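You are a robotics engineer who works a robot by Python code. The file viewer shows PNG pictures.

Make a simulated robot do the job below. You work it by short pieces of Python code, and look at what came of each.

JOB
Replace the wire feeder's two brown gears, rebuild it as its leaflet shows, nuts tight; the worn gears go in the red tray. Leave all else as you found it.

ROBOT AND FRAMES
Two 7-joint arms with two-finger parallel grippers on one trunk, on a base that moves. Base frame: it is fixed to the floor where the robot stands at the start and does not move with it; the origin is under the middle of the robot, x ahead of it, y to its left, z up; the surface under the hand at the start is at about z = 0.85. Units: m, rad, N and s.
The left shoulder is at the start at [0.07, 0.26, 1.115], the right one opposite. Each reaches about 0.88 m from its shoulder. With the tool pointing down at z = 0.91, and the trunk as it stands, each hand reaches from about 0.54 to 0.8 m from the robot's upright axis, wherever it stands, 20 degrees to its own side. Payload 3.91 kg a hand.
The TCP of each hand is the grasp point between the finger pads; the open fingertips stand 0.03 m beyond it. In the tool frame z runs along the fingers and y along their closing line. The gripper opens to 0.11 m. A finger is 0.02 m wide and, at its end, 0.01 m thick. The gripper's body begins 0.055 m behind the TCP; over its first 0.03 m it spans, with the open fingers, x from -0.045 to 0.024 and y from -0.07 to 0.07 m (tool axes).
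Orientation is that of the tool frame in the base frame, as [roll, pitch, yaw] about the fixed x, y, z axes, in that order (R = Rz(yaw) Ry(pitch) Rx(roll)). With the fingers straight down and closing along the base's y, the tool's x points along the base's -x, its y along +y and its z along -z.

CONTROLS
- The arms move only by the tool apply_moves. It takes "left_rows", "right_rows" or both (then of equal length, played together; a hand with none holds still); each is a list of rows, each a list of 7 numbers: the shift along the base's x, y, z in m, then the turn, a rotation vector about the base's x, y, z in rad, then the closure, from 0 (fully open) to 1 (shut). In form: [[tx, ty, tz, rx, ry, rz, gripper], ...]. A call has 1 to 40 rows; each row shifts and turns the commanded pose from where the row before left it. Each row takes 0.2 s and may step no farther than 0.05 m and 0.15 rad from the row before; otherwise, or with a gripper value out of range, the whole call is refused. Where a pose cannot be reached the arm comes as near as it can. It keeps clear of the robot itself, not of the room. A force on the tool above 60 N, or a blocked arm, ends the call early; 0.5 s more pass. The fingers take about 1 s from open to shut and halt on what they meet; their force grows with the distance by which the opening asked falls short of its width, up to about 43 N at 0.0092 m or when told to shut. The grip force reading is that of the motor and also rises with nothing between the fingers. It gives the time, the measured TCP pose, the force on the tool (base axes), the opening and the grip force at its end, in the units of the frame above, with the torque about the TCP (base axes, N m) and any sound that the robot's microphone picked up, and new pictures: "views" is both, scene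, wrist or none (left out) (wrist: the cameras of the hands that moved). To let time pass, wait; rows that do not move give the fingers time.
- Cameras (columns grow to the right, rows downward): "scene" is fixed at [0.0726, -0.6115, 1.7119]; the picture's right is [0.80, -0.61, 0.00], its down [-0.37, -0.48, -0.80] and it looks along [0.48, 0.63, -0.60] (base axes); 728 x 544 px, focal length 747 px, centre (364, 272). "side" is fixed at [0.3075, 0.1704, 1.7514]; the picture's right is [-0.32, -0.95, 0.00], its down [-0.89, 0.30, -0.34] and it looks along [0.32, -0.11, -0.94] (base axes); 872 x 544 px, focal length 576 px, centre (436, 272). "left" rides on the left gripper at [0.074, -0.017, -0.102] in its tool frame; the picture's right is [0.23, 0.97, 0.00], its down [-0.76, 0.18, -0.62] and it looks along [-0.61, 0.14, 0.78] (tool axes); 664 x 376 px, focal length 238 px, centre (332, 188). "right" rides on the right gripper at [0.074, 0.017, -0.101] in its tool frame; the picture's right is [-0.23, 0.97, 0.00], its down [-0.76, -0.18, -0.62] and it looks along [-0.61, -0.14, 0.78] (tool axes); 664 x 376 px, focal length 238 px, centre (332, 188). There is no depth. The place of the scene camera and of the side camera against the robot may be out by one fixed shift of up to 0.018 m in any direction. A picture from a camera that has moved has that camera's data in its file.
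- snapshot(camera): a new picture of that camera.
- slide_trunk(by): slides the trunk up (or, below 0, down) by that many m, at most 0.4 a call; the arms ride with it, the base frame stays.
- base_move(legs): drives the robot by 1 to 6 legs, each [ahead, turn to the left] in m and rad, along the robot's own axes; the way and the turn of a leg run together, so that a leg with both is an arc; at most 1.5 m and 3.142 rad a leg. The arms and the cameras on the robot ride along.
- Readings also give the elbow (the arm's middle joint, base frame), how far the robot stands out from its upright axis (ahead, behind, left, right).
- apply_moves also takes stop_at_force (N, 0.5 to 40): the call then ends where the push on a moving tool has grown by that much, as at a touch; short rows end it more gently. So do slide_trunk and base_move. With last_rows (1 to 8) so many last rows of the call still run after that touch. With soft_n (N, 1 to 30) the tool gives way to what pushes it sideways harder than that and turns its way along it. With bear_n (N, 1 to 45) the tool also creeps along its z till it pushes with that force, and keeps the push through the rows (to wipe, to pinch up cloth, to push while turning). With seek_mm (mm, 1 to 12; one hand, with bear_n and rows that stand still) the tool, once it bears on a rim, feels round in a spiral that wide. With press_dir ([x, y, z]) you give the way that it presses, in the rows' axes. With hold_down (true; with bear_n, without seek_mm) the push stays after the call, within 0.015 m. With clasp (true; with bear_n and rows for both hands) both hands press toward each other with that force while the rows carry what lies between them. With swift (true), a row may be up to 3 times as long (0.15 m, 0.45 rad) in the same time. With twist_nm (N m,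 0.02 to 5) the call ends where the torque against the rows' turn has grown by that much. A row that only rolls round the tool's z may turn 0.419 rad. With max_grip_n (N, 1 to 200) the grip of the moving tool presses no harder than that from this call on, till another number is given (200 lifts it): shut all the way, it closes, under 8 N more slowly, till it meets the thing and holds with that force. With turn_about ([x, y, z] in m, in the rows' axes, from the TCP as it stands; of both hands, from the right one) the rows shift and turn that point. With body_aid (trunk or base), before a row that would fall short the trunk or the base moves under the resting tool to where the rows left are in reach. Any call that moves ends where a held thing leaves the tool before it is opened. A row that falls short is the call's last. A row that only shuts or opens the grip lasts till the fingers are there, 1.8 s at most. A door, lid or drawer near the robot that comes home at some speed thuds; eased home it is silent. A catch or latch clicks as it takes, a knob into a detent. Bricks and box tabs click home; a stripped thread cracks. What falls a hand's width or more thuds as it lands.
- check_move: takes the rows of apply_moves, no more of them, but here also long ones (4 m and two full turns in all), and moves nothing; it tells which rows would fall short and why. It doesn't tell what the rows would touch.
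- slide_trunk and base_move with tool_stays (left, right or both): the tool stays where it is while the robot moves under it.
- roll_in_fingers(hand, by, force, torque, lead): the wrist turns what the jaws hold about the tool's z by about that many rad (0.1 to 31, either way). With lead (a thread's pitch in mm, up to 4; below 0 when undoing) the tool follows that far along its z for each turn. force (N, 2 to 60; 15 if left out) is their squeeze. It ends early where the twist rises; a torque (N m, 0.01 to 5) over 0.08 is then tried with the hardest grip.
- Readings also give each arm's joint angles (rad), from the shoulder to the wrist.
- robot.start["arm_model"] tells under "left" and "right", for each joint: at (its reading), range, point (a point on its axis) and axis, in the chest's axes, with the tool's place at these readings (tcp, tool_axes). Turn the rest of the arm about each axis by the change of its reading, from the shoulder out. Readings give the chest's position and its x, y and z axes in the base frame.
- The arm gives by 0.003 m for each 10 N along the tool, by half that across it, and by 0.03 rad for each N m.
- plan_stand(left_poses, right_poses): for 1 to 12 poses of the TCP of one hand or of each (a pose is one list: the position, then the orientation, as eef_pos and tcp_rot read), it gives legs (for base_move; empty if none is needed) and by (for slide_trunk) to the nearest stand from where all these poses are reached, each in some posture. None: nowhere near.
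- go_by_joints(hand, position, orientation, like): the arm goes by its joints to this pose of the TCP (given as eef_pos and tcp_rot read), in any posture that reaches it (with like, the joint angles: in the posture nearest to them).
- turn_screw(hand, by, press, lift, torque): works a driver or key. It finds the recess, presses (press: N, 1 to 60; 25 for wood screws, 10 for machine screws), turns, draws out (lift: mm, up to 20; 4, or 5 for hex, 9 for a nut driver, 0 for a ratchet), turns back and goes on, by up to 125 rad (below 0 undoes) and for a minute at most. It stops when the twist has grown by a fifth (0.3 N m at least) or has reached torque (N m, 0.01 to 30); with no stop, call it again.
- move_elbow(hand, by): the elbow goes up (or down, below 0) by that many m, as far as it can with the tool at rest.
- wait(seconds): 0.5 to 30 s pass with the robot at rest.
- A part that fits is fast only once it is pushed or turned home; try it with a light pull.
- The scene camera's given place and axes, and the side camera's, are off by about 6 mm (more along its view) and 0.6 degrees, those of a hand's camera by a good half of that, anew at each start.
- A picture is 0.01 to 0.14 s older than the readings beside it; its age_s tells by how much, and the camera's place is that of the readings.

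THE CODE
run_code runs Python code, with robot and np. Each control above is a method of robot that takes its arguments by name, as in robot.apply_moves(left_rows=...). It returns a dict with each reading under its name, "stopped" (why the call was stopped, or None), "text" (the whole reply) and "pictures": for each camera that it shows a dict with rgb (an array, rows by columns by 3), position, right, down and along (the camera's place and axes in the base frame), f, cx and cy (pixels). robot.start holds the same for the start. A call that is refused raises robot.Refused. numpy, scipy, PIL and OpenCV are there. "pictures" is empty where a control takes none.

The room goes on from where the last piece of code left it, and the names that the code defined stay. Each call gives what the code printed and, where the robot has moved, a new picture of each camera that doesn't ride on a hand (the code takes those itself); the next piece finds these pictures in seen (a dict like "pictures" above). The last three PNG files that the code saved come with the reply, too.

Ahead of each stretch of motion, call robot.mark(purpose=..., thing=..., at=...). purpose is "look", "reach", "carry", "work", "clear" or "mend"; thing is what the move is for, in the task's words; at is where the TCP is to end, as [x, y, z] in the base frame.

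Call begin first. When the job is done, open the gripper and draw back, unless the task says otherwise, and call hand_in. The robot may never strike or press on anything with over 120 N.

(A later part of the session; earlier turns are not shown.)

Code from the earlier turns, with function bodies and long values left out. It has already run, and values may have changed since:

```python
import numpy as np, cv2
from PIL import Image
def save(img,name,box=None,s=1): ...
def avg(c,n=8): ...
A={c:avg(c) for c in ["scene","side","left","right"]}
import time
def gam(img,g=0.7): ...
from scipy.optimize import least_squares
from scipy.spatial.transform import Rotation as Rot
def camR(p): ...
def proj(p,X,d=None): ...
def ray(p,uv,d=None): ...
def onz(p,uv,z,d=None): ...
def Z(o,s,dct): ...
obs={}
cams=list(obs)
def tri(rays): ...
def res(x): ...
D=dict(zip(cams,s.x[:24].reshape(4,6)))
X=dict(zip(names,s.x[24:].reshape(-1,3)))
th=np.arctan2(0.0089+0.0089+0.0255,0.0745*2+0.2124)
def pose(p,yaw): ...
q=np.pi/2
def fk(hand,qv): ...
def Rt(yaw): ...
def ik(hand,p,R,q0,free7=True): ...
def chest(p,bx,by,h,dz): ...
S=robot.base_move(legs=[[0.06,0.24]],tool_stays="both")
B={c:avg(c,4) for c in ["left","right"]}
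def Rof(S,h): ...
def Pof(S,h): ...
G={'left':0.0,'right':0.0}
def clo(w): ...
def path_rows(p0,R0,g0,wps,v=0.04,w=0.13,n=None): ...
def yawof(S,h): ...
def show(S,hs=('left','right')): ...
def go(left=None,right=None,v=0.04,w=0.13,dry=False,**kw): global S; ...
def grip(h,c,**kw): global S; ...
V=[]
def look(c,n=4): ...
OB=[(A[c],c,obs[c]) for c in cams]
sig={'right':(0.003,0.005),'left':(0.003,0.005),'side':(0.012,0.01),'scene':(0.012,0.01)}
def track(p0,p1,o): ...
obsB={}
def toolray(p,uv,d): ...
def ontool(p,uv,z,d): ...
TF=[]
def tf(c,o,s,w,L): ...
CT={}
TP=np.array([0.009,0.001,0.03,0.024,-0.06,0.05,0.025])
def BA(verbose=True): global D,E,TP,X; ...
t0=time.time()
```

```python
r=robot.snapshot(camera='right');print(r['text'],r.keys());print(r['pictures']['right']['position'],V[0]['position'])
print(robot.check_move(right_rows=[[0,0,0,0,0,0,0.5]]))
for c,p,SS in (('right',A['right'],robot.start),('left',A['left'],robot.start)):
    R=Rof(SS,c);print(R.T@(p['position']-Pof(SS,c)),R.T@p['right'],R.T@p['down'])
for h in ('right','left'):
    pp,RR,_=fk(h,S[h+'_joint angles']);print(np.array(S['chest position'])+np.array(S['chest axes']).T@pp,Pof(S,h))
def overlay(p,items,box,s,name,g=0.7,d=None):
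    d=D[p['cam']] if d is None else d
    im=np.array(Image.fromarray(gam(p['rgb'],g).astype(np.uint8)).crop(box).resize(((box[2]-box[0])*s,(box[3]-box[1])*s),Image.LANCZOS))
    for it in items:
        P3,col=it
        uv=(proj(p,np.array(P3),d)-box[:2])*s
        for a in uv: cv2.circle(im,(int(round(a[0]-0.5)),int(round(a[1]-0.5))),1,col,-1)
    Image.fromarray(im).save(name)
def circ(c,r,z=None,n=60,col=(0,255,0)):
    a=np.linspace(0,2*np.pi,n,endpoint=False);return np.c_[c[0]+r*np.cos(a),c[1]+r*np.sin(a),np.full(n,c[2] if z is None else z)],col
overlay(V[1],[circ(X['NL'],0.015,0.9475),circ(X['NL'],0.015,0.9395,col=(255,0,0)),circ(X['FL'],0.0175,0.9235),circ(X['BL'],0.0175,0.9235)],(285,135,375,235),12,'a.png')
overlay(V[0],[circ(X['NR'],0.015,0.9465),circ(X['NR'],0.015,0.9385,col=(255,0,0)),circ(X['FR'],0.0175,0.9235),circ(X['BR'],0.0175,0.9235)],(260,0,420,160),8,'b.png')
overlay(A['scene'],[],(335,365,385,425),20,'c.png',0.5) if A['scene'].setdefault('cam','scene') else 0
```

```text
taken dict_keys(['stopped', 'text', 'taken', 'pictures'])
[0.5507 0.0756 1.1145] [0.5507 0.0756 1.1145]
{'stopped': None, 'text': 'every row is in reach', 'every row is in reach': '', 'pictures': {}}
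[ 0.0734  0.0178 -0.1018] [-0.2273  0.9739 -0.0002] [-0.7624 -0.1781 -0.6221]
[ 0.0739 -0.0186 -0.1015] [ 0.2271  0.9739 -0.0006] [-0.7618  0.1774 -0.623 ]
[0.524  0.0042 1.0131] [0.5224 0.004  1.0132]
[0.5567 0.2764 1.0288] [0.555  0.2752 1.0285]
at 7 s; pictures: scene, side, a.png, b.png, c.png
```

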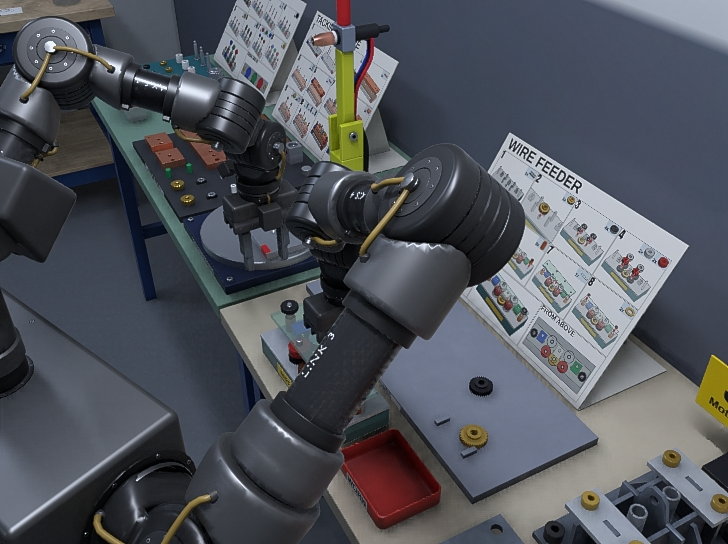

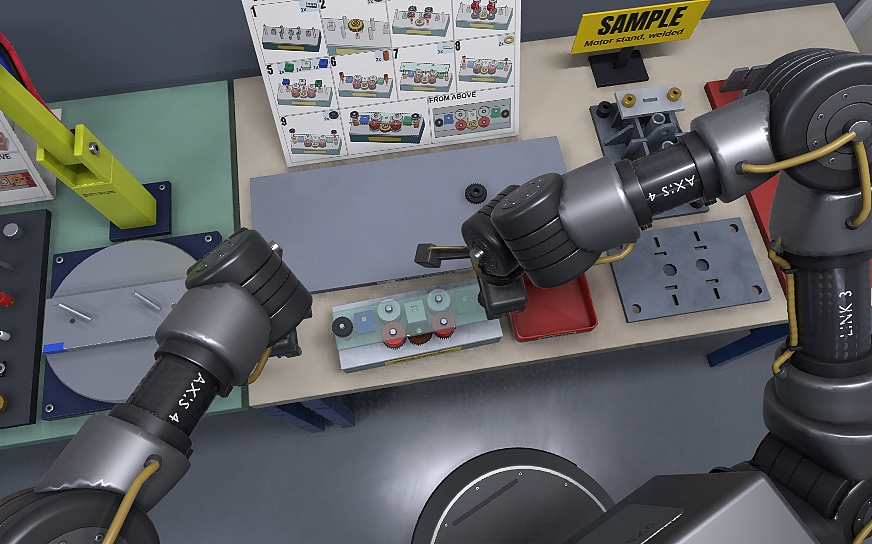

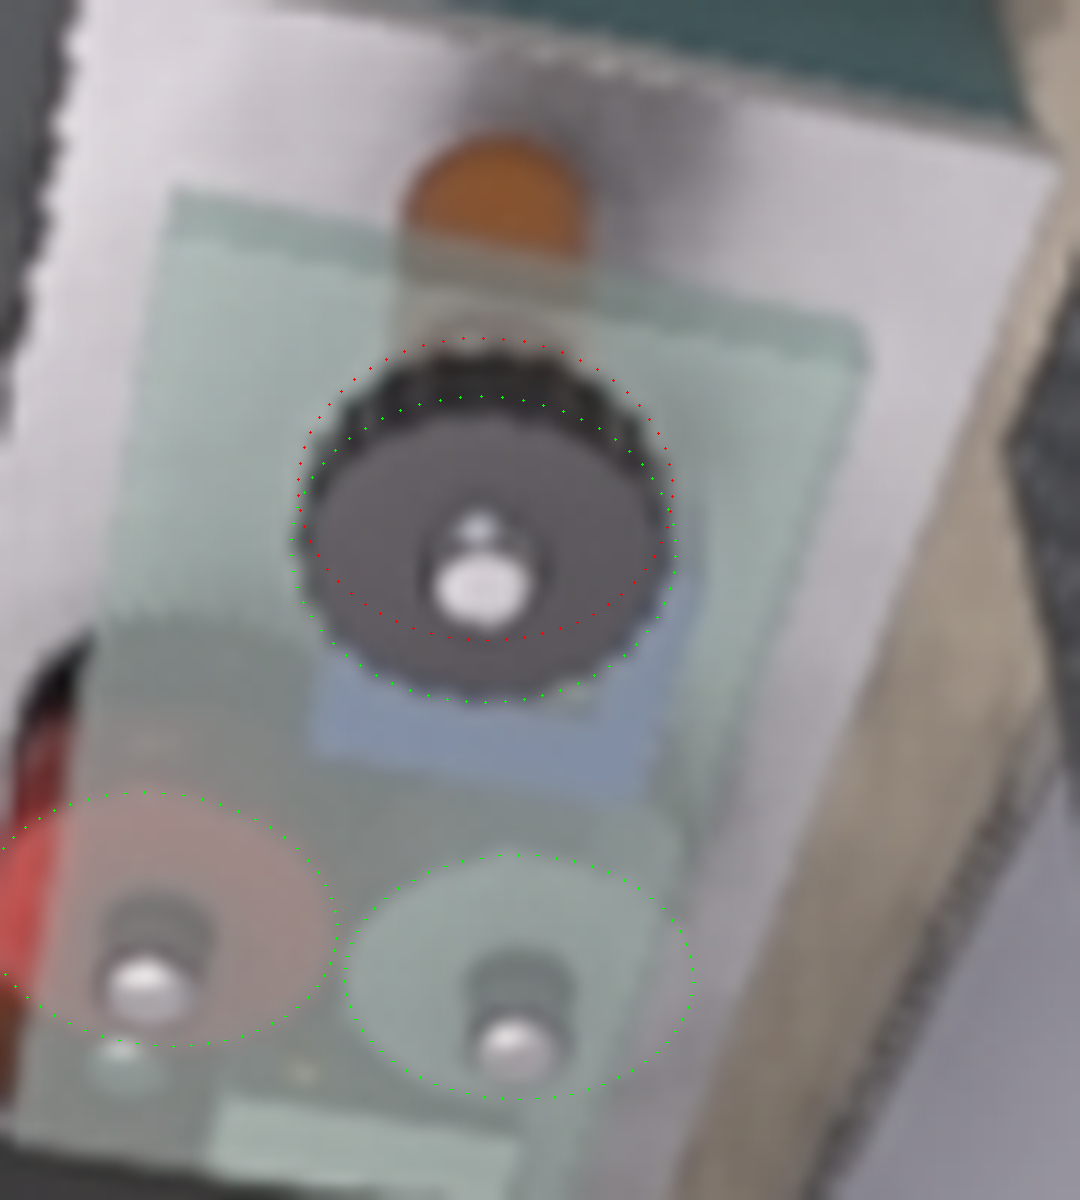

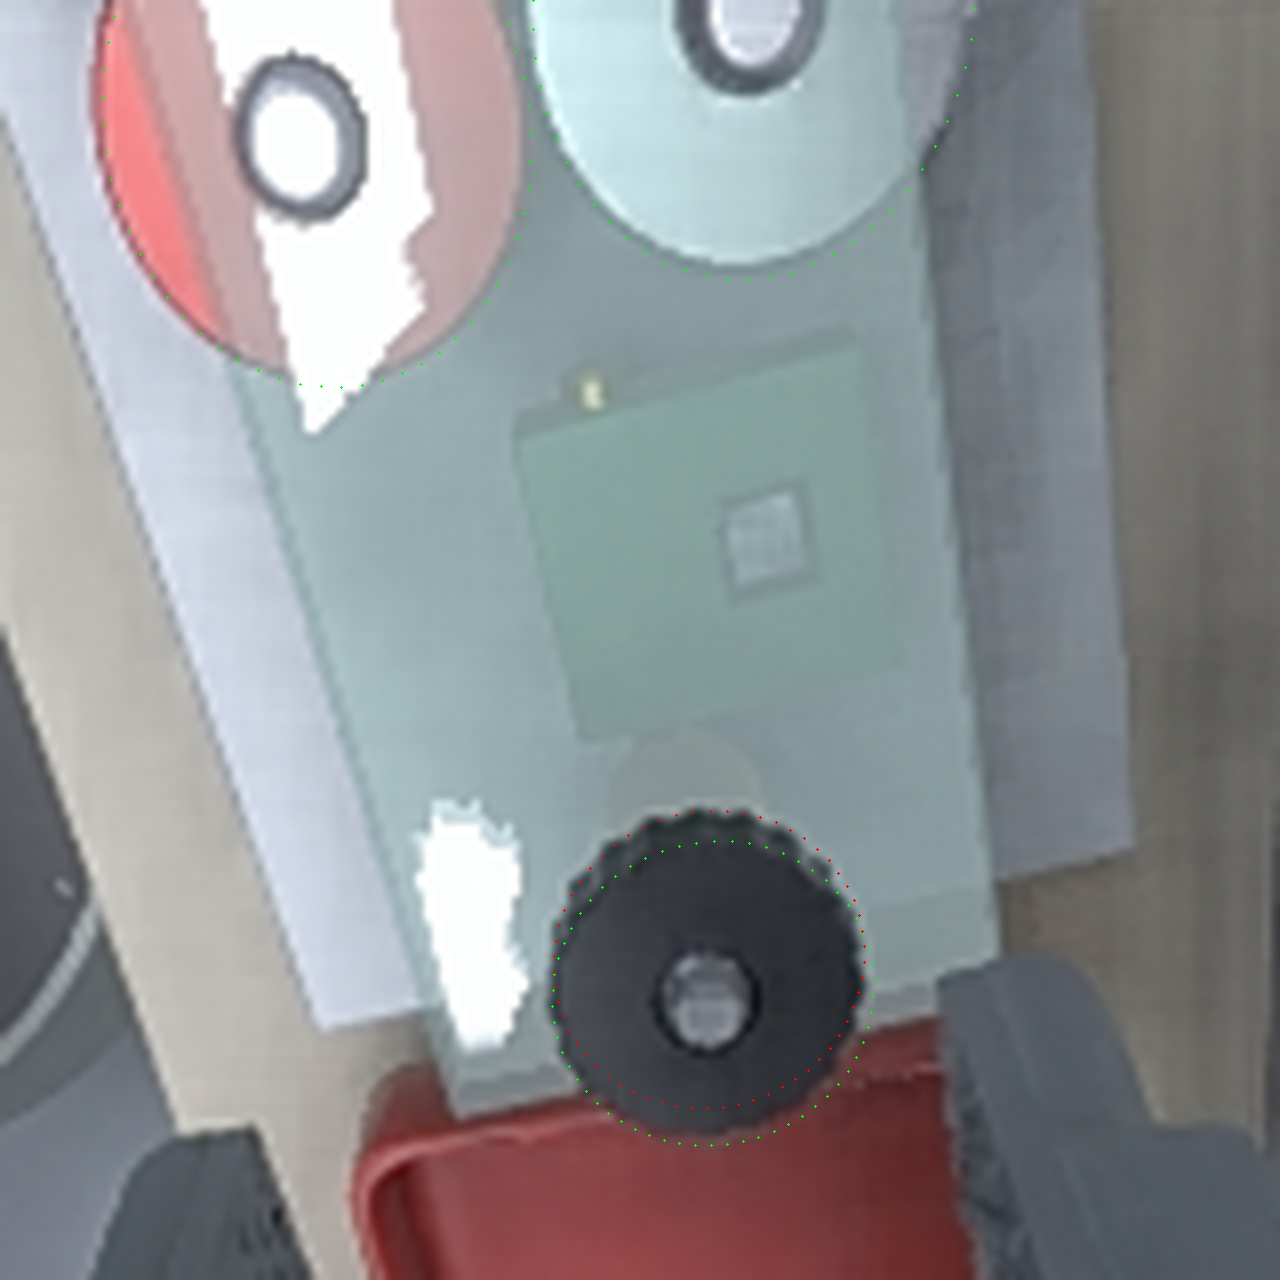

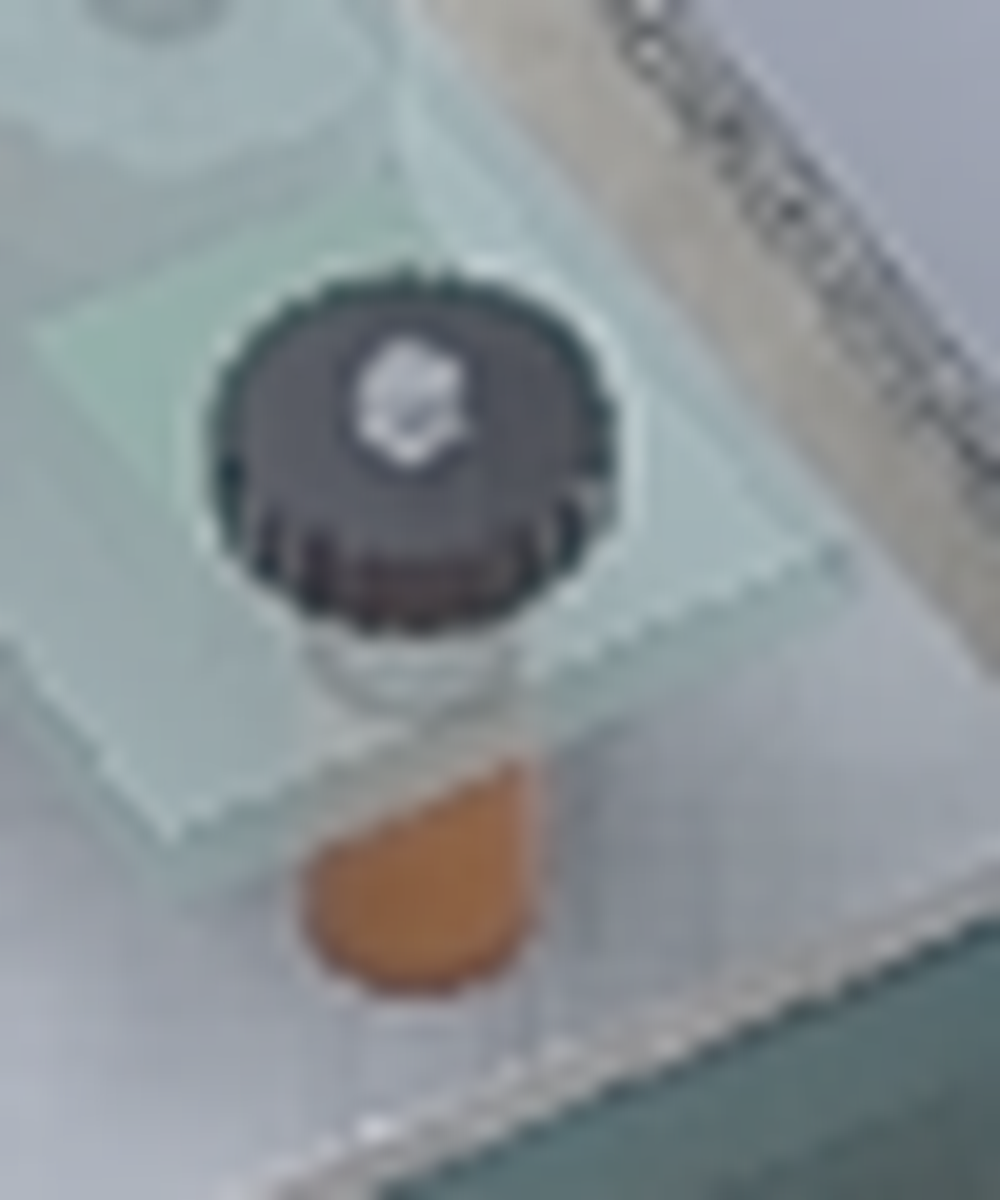

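```python
def mkCT(sy):
    ax=np.array([[-0.2268*sy,0.974,0],[-0.7618,-0.1774*sy,-0.623],[-0.6068,-0.1413*sy,0.7822]])
    return dict(position=np.array([0.074,0.0172*sy,-0.1014]),right=ax[0],down=ax[1],along=ax[2],f=238.4,cx=332.,cy=188.)
CT={'right':mkCT(1),'left':mkCT(-1)}
def ests(SS,h,p=None):
    Ps=[Pof(SS,h)];Rs=[Rof(SS,h)]
    pp,RR,_=fk(h,SS[h+'_joint angles']);C=np.array(SS['chest axes']).T
    Ps.append(np.array(SS['chest position'])+C@pp);Rs.append(C@RR)
    if p is not None:
        Rc=camR(p)@camR(CT[h]).T;Rs.append(Rc);Ps.append(p['position']-Rc@CT[h]['position'])
    return np.array(Ps),Rot.from_matrix(np.array(Rs))
def fuse(SS,h,p=None):
    Ps,Rs=ests(SS,h,p);return Ps.mean(0),Rs.mean().as_matrix()
def setcam(p,h,P,R):
    p.setdefault('raw',{k:p[k] for k in('position','right','down','along')})
    p['P']=np.array(P);p['R']=R;p['cam']=h
    p['position']=P+R@CT[h]['position']
    for k in('right','down','along'): p[k]=R@CT[h][k]
CMD={}
for h,p in (('right',V[0]),('left',V[1])):
    Ps,Rs=ests(S,h,p);print(h,Ps,(Rs*Rot.from_matrix(Rt(-th-q)).inv()).as_rotvec())
    CMD[h]=fuse(S,h,p);setcam(p,h,*CMD[h])
    setcam(A[h],h,*fuse(robot.start,h,A[h]))
    B[h]['cam']=h
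BA()
```

```text
right [[0.5224 0.004  1.0132]
 [0.524  0.0042 1.0131]
 [0.5247 0.004  1.0132]] [[ 0.0001  0.0006 -0.0016]
 [-0.0009  0.002  -0.    ]
 [-0.0012  0.0015  0.0006]]
left [[0.555  0.2752 1.0285]
 [0.5567 0.2764 1.0288]
 [0.556  0.2746 1.0282]] [[-0.0002 -0.0016 -0.0016]
 [ 0.0004 -0.0031 -0.0006]
 [-0.0001 -0.0018 -0.0003]]
rms 0.6570237386441791 TP [ 0.0095  0.0011  0.0294  0.023  -0.0639  0.0466  0.0255]
right [-0.002   0.0042  0.0025  0.0018 -0.0055 -0.0015] [0.0003 0.0006 0.001  0.0026 0.0021 0.0013]
left [-0.0009 -0.0011  0.0058 -0.007   0.0027 -0.0004] [0.0003 0.0006 0.0009 0.0027 0.0019 0.0014]
side [ 0.0064 -0.0111  0.0002  0.0028  0.0098 -0.0041] [0.0039 0.0051 0.0026 0.0058 0.0044 0.003 ]
scene [ 0.0087 -0.0013 -0.0133  0.0151 -0.001   0.0054] [0.0061 0.0077 0.0052 0.0068 0.0053 0.0035]
BL [0.566  0.1416 0.9329] [0.0004 0.0004 0.0011]
BR [0.5571 0.066  0.933 ] [0.0004 0.0004 0.0012]
C [0.5254 0.1083 0.9084] [0.0004 0.0004 0.0011]
FL [0.5299 0.1458 0.9332] [0.0003 0.0004 0.0011]
FR [0.5213 0.0706 0.9324] [0.0003 0.0005 0.0012]
K [ 0.7325 -0.0609  0.8806] [0.001  0.0007 0.0017]
NL [0.5562 0.2133 0.9512] [0.0004 0.0005 0.0012]
NR [ 0.5311 -0.0012  0.9507] [0.0004 0.0004 0.0011]
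Y [ 0.6512 -0.1286  0.8801] [0.0008 0.0009 0.0018]
cFL [0.5297 0.2309 0.9323] [0.0004 0.0006 0.0013]
cFR [ 0.5001 -0.0116  0.9317] [0.0004 0.0004 0.0012]
mBL [0.8843 0.3007 0.8687] [0.0035 0.0008 0.0028]
mBR [ 0.7999 -0.2398  0.8654] [0.0015 0.0017 0.0022]
mFL [0.6685 0.337  0.8628] [0.0031 0.0007 0.0066]
mFR [ 0.5792 -0.2035  0.8648] [0.0009 0.0012 0.002 ]
pBL [0.6072 0.2235 0.8957] [0.0005 0.0005 0.0013]
pBR [ 0.5784 -0.0229  0.8956] [0.0005 0.0005 0.0015]
pFL [0.5085 0.2356 0.8939] [0.0009 0.001  0.0026]
pFR [ 0.4799 -0.012   0.8937] [0.0004 0.0004 0.0014]
wBL [0.5687 0.1176 0.9237] [0.0004 0.0004 0.0011]
wBR [0.5655 0.0897 0.9234] [0.0005 0.0004 0.0012]
wFL [0.5374 0.1208 0.9227] [0.0003 0.0004 0.0011]
wFR [0.5342 0.0936 0.9224] [0.0004 0.0004 0.0011]
2 side {'cFL': array([-1.1, -0.3]), 'mFL': array([0.4, 1.1])}
3 scene {'wBL': array([-0.4, -1.2])}
4 right {'cFR': array([-0.9, -0.1])}
5 left {'FL': array([-0.1,  0.9])}
7 left {'wBR': array([ 0.3, -1.1])}
at 7 s; pictures: none, as the robot has not moved
```

```python
def show(S,hs=('left','right')):
    for h in hs:
        P,R=fuse(S,h)
        print(h,'cmd',CMD[h][0],'meas-cmd mm',np.round((P-CMD[h][0])*1000,1),'rot err',np.round(Rot.from_matrix(R@CMD[h][1].T).as_rotvec(),4),'yaw+th %.3f'%(np.arctan2(-CMD[h][1][1,0],-CMD[h][1][0,0])+th))
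        print('    F',S[h+'_wrist_force'],'T',S[h+'_ft_torque'],'w',S[h+'_grip_width'],'gf',S[h+'_grasp_force'],'q',S[h+'_joint angles'])
    known=('time','left_','right_','trunk travel','robot x','stands out','chest ','left joints','right joints')
    print('t',S['time'],'stopped',S['stopped'],[l for l in S['text'].split('\n') if not l.startswith(known)])
def apply(rows,**kw):
    global S
    S=robot.apply_moves(**{h+'_rows':r for h,r in rows.items()},**kw)
    for h,r in rows.items():
        G[h]=r[-1][6]
        if S['stopped'] or any(k in kw for k in('soft_n','bear_n')): CMD[h]=fuse(S,h)
        else:
            P,R=CMD[h]
            for a in r: P=P+np.array(a[:3]);R=Rot.from_rotvec(a[3:6]).as_matrix()@R
            CMD[h]=(P,R)
    show(S,list(rows));return S
def go(left=None,right=None,v=0.04,w=0.13,dry=False,still=0,**kw):
    rows={};W={h:wp for h,wp in (('left',left),('right',right)) if wp is not None}
    for h,wp in W.items(): rows[h]=path_rows(*CMD[h],G[h],wp,v,w)
    N=max(len(r) for r in rows.values())
    for h,wp in W.items():
        if len(rows[h])<N: rows[h]=path_rows(*CMD[h],G[h],wp,v,w,N)
        rows[h]+=[[0,0,0,0,0,0,rows[h][-1][6]]]*still
    c=robot.check_move(**{h+'_rows':r for h,r in rows.items()})['text']
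    if dry or 'every row is in reach' not in c:
        print('CHECK',N,c)
        if dry: return
        raise RuntimeError('not in reach')
    return apply(rows,**kw)
def grip(h,c,still=2,**kw): return apply({h:[[0,0,0,0,0,0,c]]*(1+still)},**kw)
def look(c,n=4,use_cmd=True):
    p=avg(c,n);p['S']={k:v for k,v in S.items() if k!='pictures'}
    Pm,Rm=fuse(S,c,p);p['Pm']=Pm;p['Rm']=Rm
    setcam(p,c,*(CMD[c] if use_cmd else (Pm,Rm)));V.append(p);print('view',len(V)-1,c,'meas-cmd',np.round((Pm-CMD[c][0])*1000,1));return p
NR=X['NR'].copy();NL=X['NL'].copy()
robot.mark(purpose="reach",thing="right nut",at=[NR[0],NR[1],0.967])
go(right=[((NR[0],NR[1],0.99),Rt(-th-q),clo(0.044)),((NR[0],NR[1],0.967),None,None)],v=0.02,still=2)
p=look('right')
overlay(p,[circ(NR,0.0147,0.9478),circ(NR,0.003),circ(p['P'],0.002,0.937,col=(255,0,0))],(260,70,420,200),8,'a.png')
```

```text
right cmd [ 0.5311 -0.0012  0.967 ] meas-cmd mm [ 0.7 -1.7 -0.4] rot err [-0.0014  0.0025  0.0014] yaw+th -1.571
    F [-0.1, 0.0, 0.6] T [0.01, -0.05, 0.01] w 0.0443 gf 0.1 q [2.25, 0.241, -2.138, 2.028, -0.948, 0.435, -1.052]
t 8.2 stopped None []
view 2 right meas-cmd [ 0.9 -1.4 -0.1]
at 8 s; pictures: scene, side, a.png
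```

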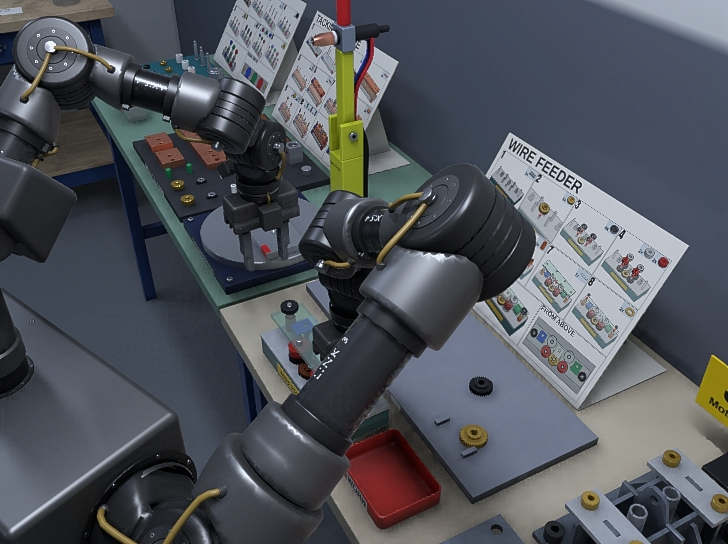

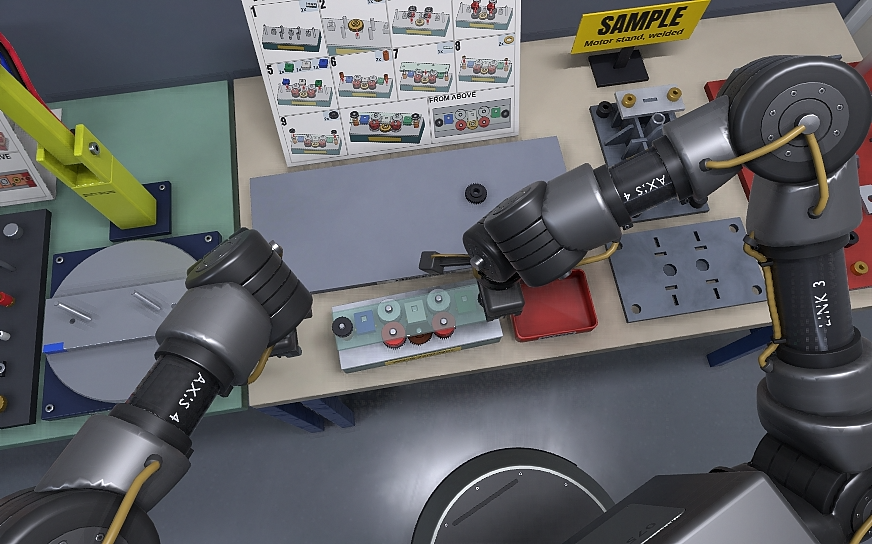

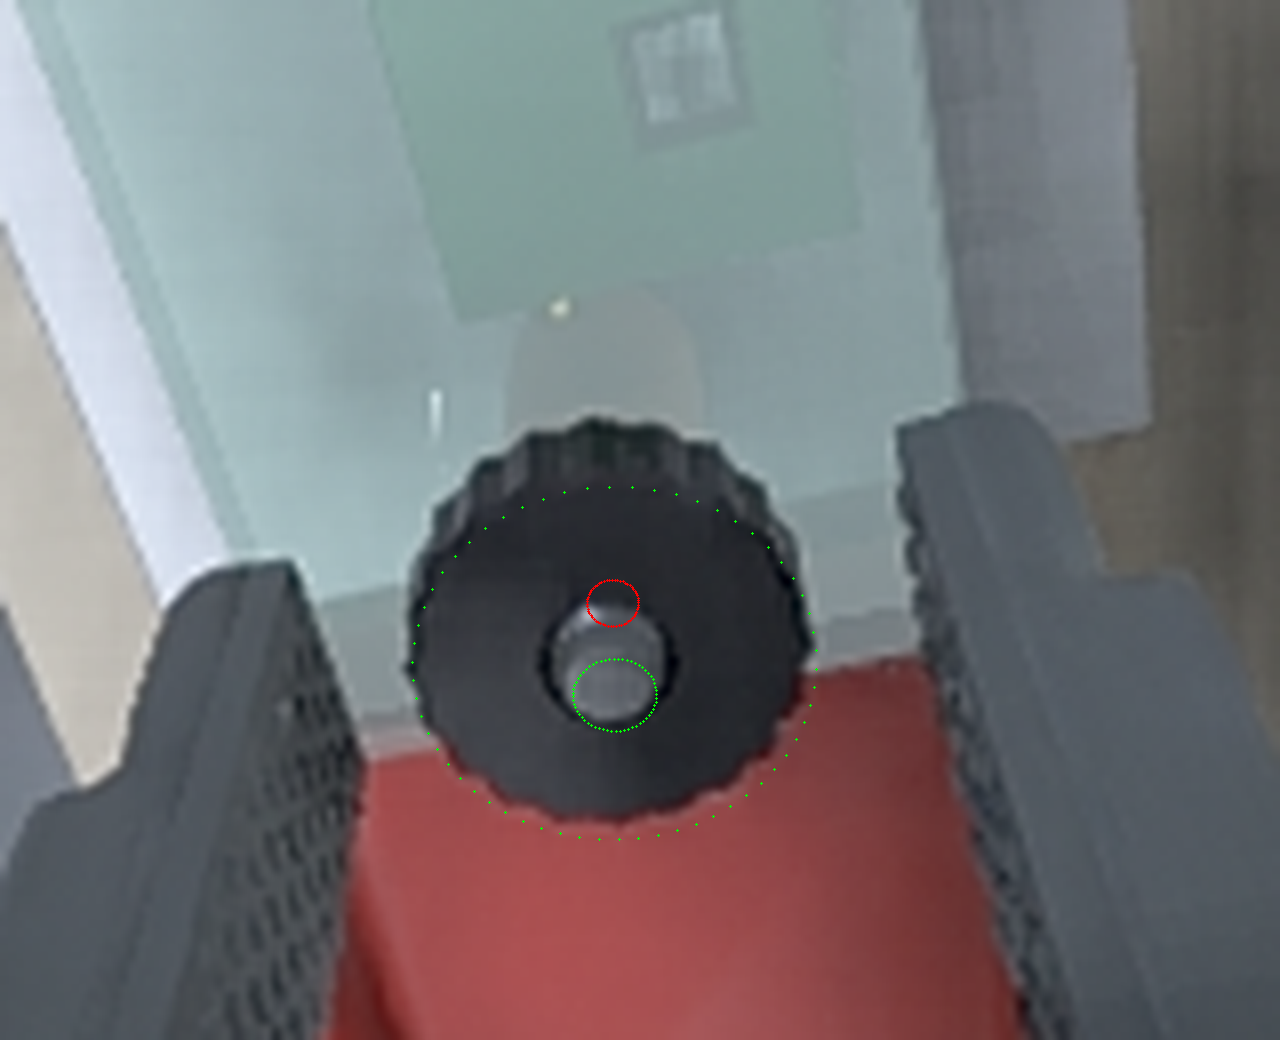

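```python
def roll(h,**kw):
    global S
    S=robot.roll_in_fingers(hand=h,**kw);CMD[h]=fuse(S,h);G[h]=clo(S[h+'_grip_width']);show(S,[h])
robot.mark(purpose="work",thing="right nut",at=[NR[0],NR[1],0.969])
go(right=[((NR[0]-0.0003,NR[1]+0.0008,0.967),None,clo(0.036))])
roll('right',by=-6.28,force=25,torque=1.0,lead=-2.0)
p=look('right',use_cmd=False)
overlay(p,[circ(NR,0.0147,0.9498),circ(NR,0.003)],(260,70,420,200),8,'a.png')
```

```text
right cmd [ 0.5308 -0.0004  0.967 ] meas-cmd mm [ 0.6 -1.6  0.6] rot err [-0.0006  0.0026  0.0008] yaw+th -1.571
    F [0.0, -0.4, -0.7] T [0.0, 0.01, 0.02] w 0.0361 gf 0.1 q [2.251, 0.241, -2.135, 2.026, -0.949, 0.438, -1.051]
t 8.8 stopped None []
right cmd [ 0.5312 -0.0015  0.9695] meas-cmd mm [0. 0. 0.] rot err [0. 0. 0.] yaw+th -1.578
    F [0.0, -0.2, -0.7] T [-0.02, -0.01, -0.05] w 0.0451 gf 0.0 q [2.063, 0.319, -1.834, 2.005, -1.272, 0.377, -1.096]
t 41.2 stopped None ['fingers rolled: -6.283', 'strokes: 4']
view 3 right meas-cmd [ 0.5 -0.2  0.3]
at 41 s; pictures: scene, side, a.png
```

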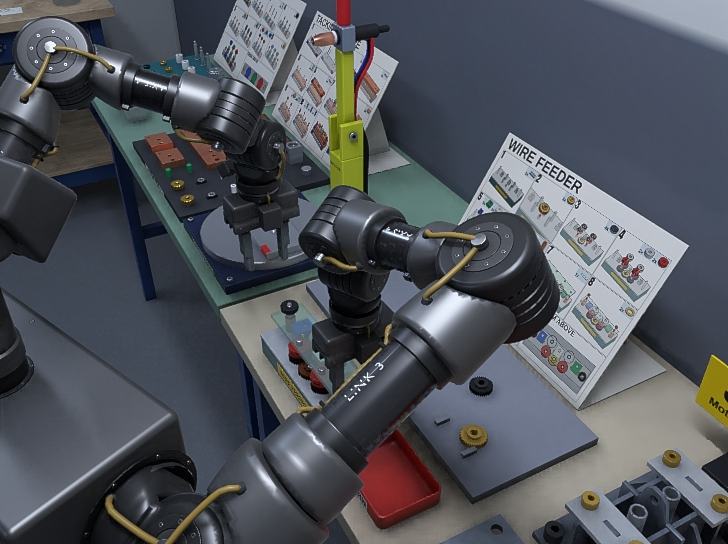

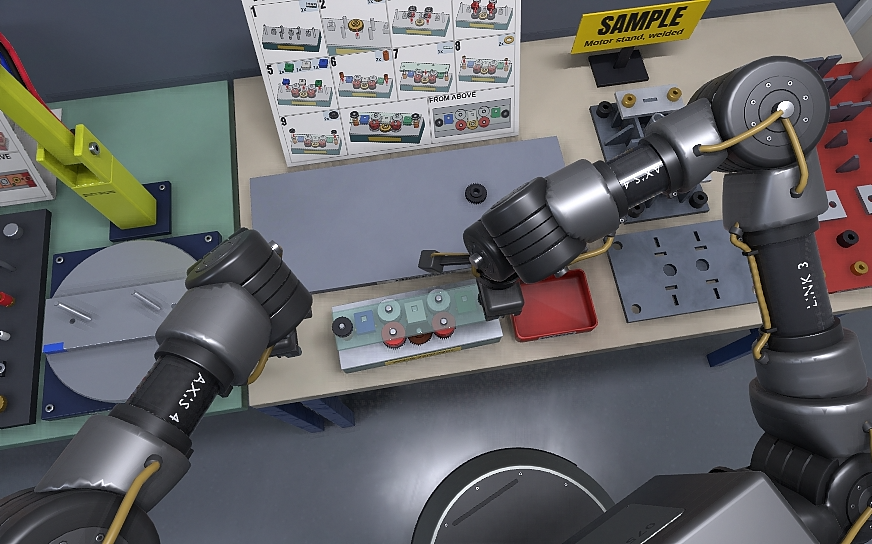

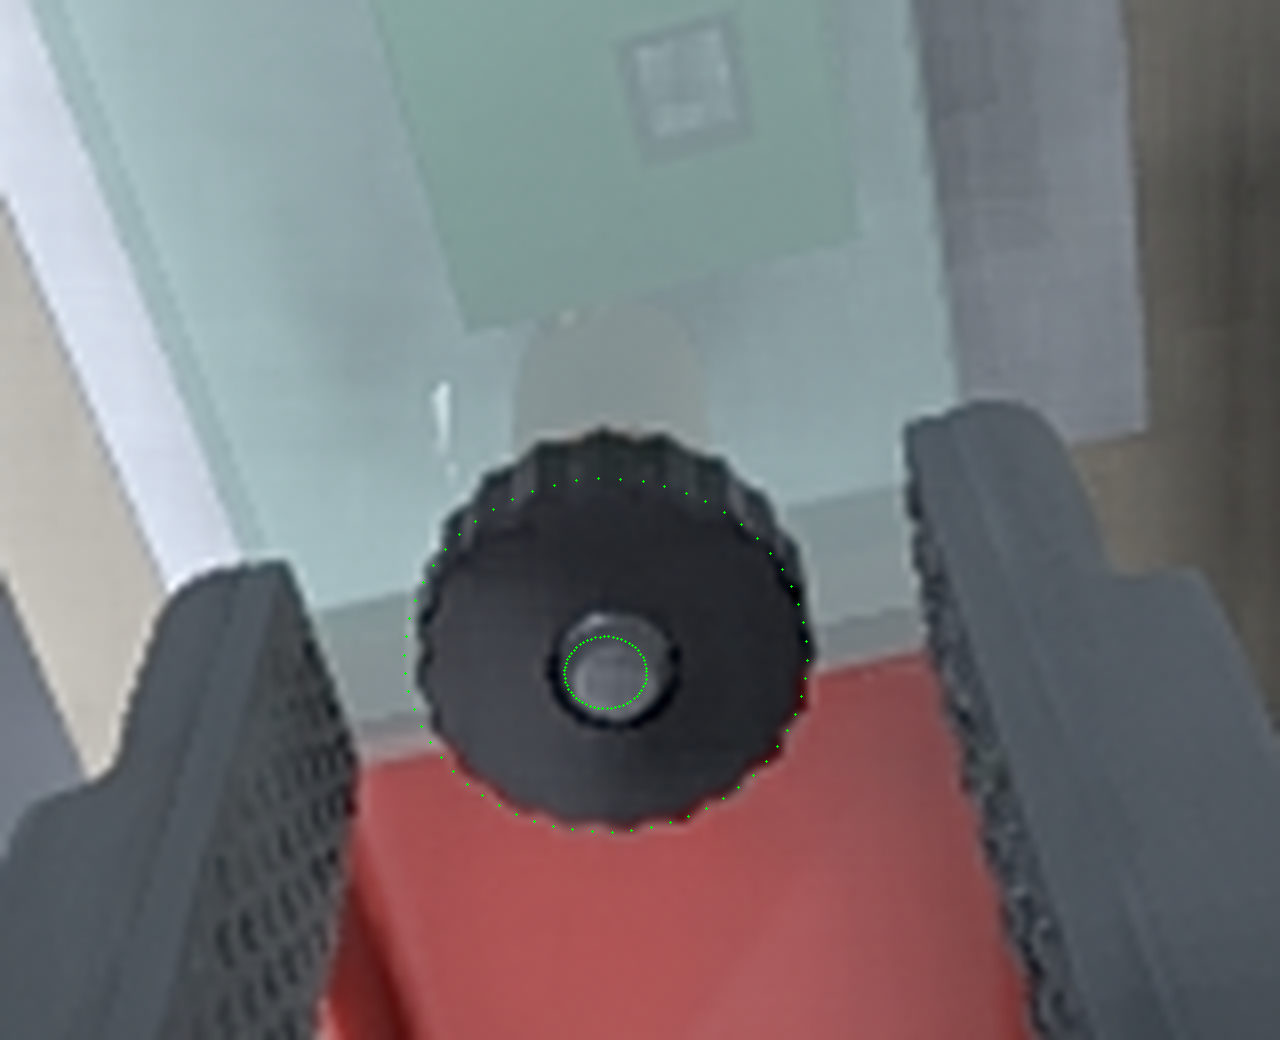

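```python
def crop(p,box,s,g=0.7): return np.array(Image.fromarray(gam(p['rgb'],g).astype(np.uint8)).crop(box).resize(((box[2]-box[0])*s,(box[3]-box[1])*s),Image.BICUBIC))
p3=avg('right',10)
Image.fromarray(np.hstack([crop(V[2],(321,138,353,170),20,0.5),crop(p3,(321,138,353,170),20,0.5)])).save('a.png')
print((proj(V[2],NR+[0,0,0.001],D['right'])-proj(V[2],NR,D['right']))*20,(proj(V[2],NR+[0.001,0,0],D['right'])-proj(V[2],NR,D['right']))*20)
sc=avg('scene',10);sc['cam']='scene'
Image.fromarray(np.hstack([crop(A['scene'],(335,365,385,425),12,0.6),crop(sc,(335,365,385,425),12,0.6)])).save('b.png')
```

```text
[ 0.3796 18.2089] [ 32.9321 -10.2599]
at 41 s; pictures: a.png, b.png
```

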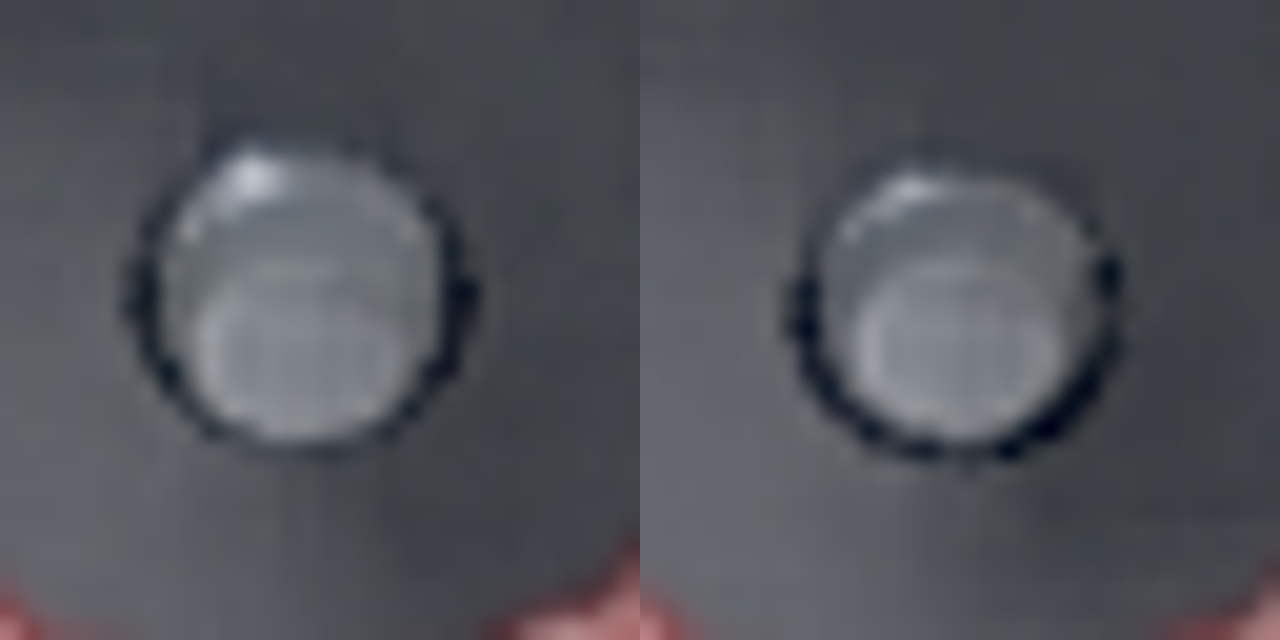

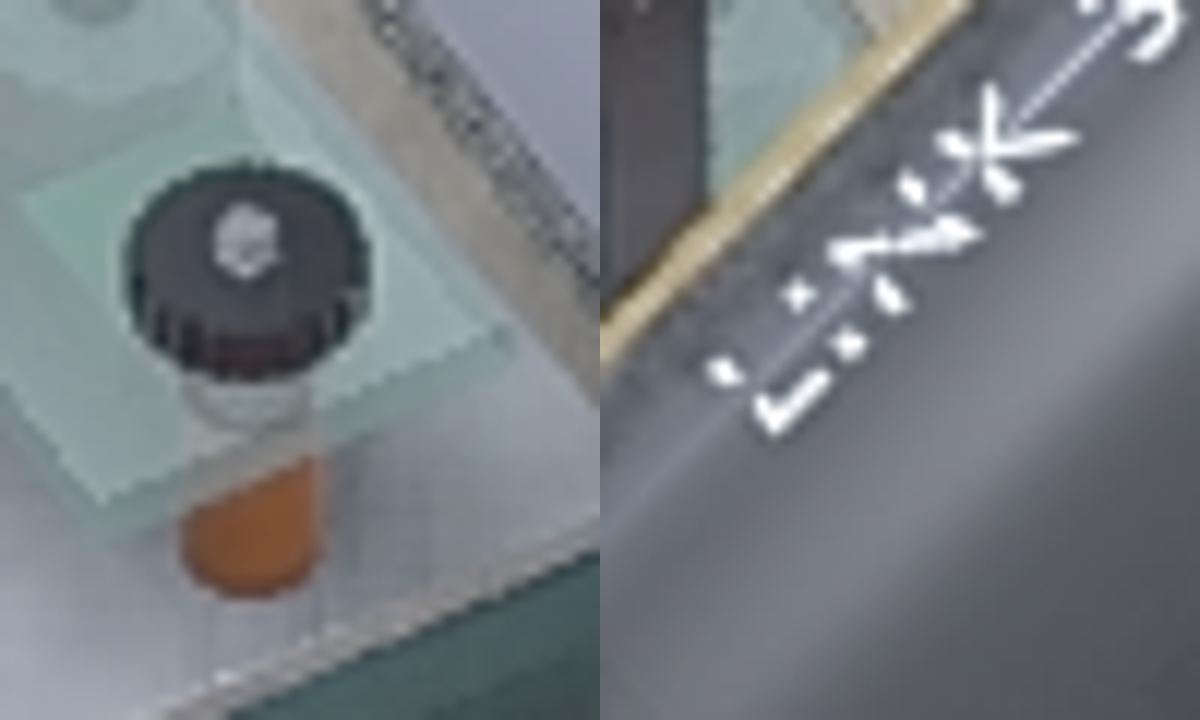

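```python
robot.mark(purpose="work",thing="right nut",at=[NR[0],NR[1],0.976])
roll('right',by=-31,force=15,lead=-1.25)
p=look('right',use_cmd=False)
overlay(p,[circ(NR,0.003)],(260,70,420,200),8,'a.png')
```

```text
right cmd [ 0.5321 -0.0015  0.9732] meas-cmd mm [0. 0. 0.] rot err [0. 0. 0.] yaw+th 0.011
    F [0.3, -0.7, 0.1] T [0.01, 0.03, -0.04] w 0.0457 gf 0.1 q [2.018, 0.328, -1.745, 1.981, -1.372, 0.386, -2.712]
t 116.5 stopped None ['fingers rolled: -17.279', 'strokes: 7']
view 4 right meas-cmd [ 0.4  0.5 -0.1]
at 117 s; pictures: scene, side, a.png
```

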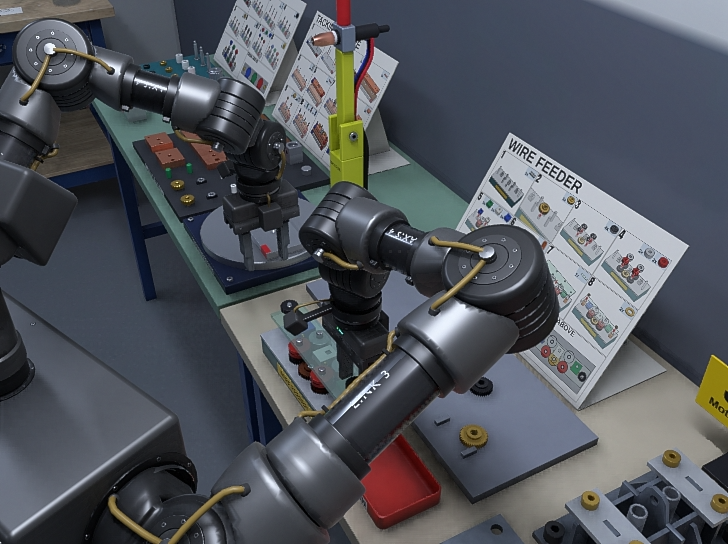

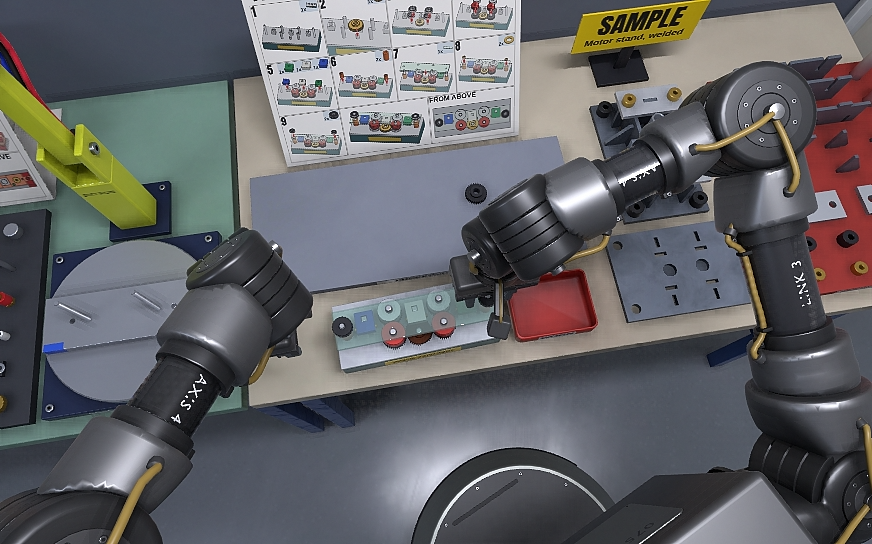

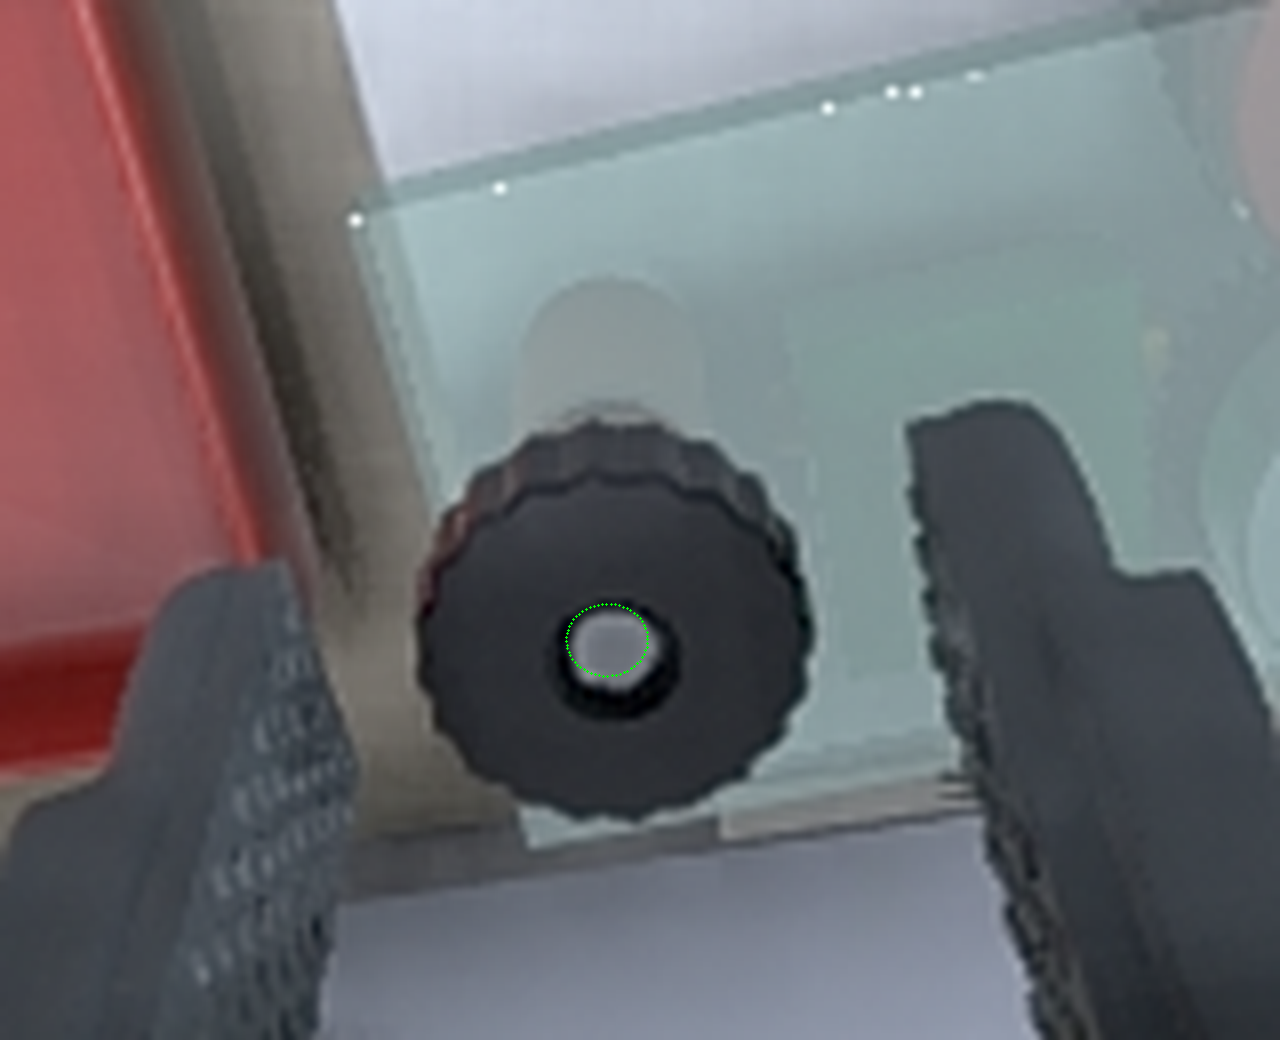

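```python
robot.mark(purpose="work",thing="right nut",at=[NR[0],NR[1],0.978])
roll('right',by=-31,force=15,lead=-1.25)
print(S['text'])
p=look('right',use_cmd=False)
overlay(p,[circ(NR,0.003)],(260,70,420,200),8,'a.png')
```

```text
right cmd [ 0.5317 -0.0005  0.9741] meas-cmd mm [0. 0. 0.] rot err [0. 0. 0.] yaw+th -2.744
    F [1.1, 0.3, -0.7] T [-0.01, 0.0, 0.01] w 0.044 gf 0.0 q [2.044, 0.319, -1.78, 1.976, -1.337, 0.407, 0.044]
t 196.1 stopped None ['fingers rolled: -10.856', 'strokes: 8']
time: 196.1
left_eef_pos: [0.555, 0.2751, 1.0284]
left_tcp_rot: [3.14, 0.0, 1.45]
left_wrist_force: [-0.8, -0.6, -0.1]
left_mean force: [-0.15, -0.21, -0.01]
left_ft_torque: [0.0, -0.03, 0.01]
left_grip_width: 0.0499
left_grasp_force: 0.1
left_joint angles: [2.304, 0.202, -2.231, 1.632, -1.044, 0.682, 1.016]
left_elbow: [0.3383, 0.3967, 1.3461]
right_eef_pos: [0.5326, -0.001, 0.9735]
right_tcp_rot: [3.141, 0.019, 0.277]
right_wrist_force: [1.1, 0.3, -0.7]
right_mean force: [0.12, -0.67, -0.08]
right_ft_torque: [-0.01, 0.0, 0.01]
right_grip_width: 0.044
right_grasp_force: 0.0
right_joint angles: [2.044, 0.319, -1.78, 1.976, -1.337, 0.407, 0.044]
right_elbow: [0.5317, -0.2376, 1.2734]
trunk travel left (down, up): [-0.623, 0.317]
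robot x, y, heading: [0.0586, 0.005, 0.243]
stands out: [0.607, 0.284, 0.387, 0.413]
chest position: [0.059, 0.0072, 1.1115]
chest axes: [[0.9719, 0.2353, -0.0002], [-0.2353, 0.9719, 0.0], [0.0002, 0.0, 1.0]]
fingers rolled: -10.856
strokes: 8
view 5 right meas-cmd [ 0.3 -0.1  0.1]
at 196 s; pictures: scene, side, a.png
```

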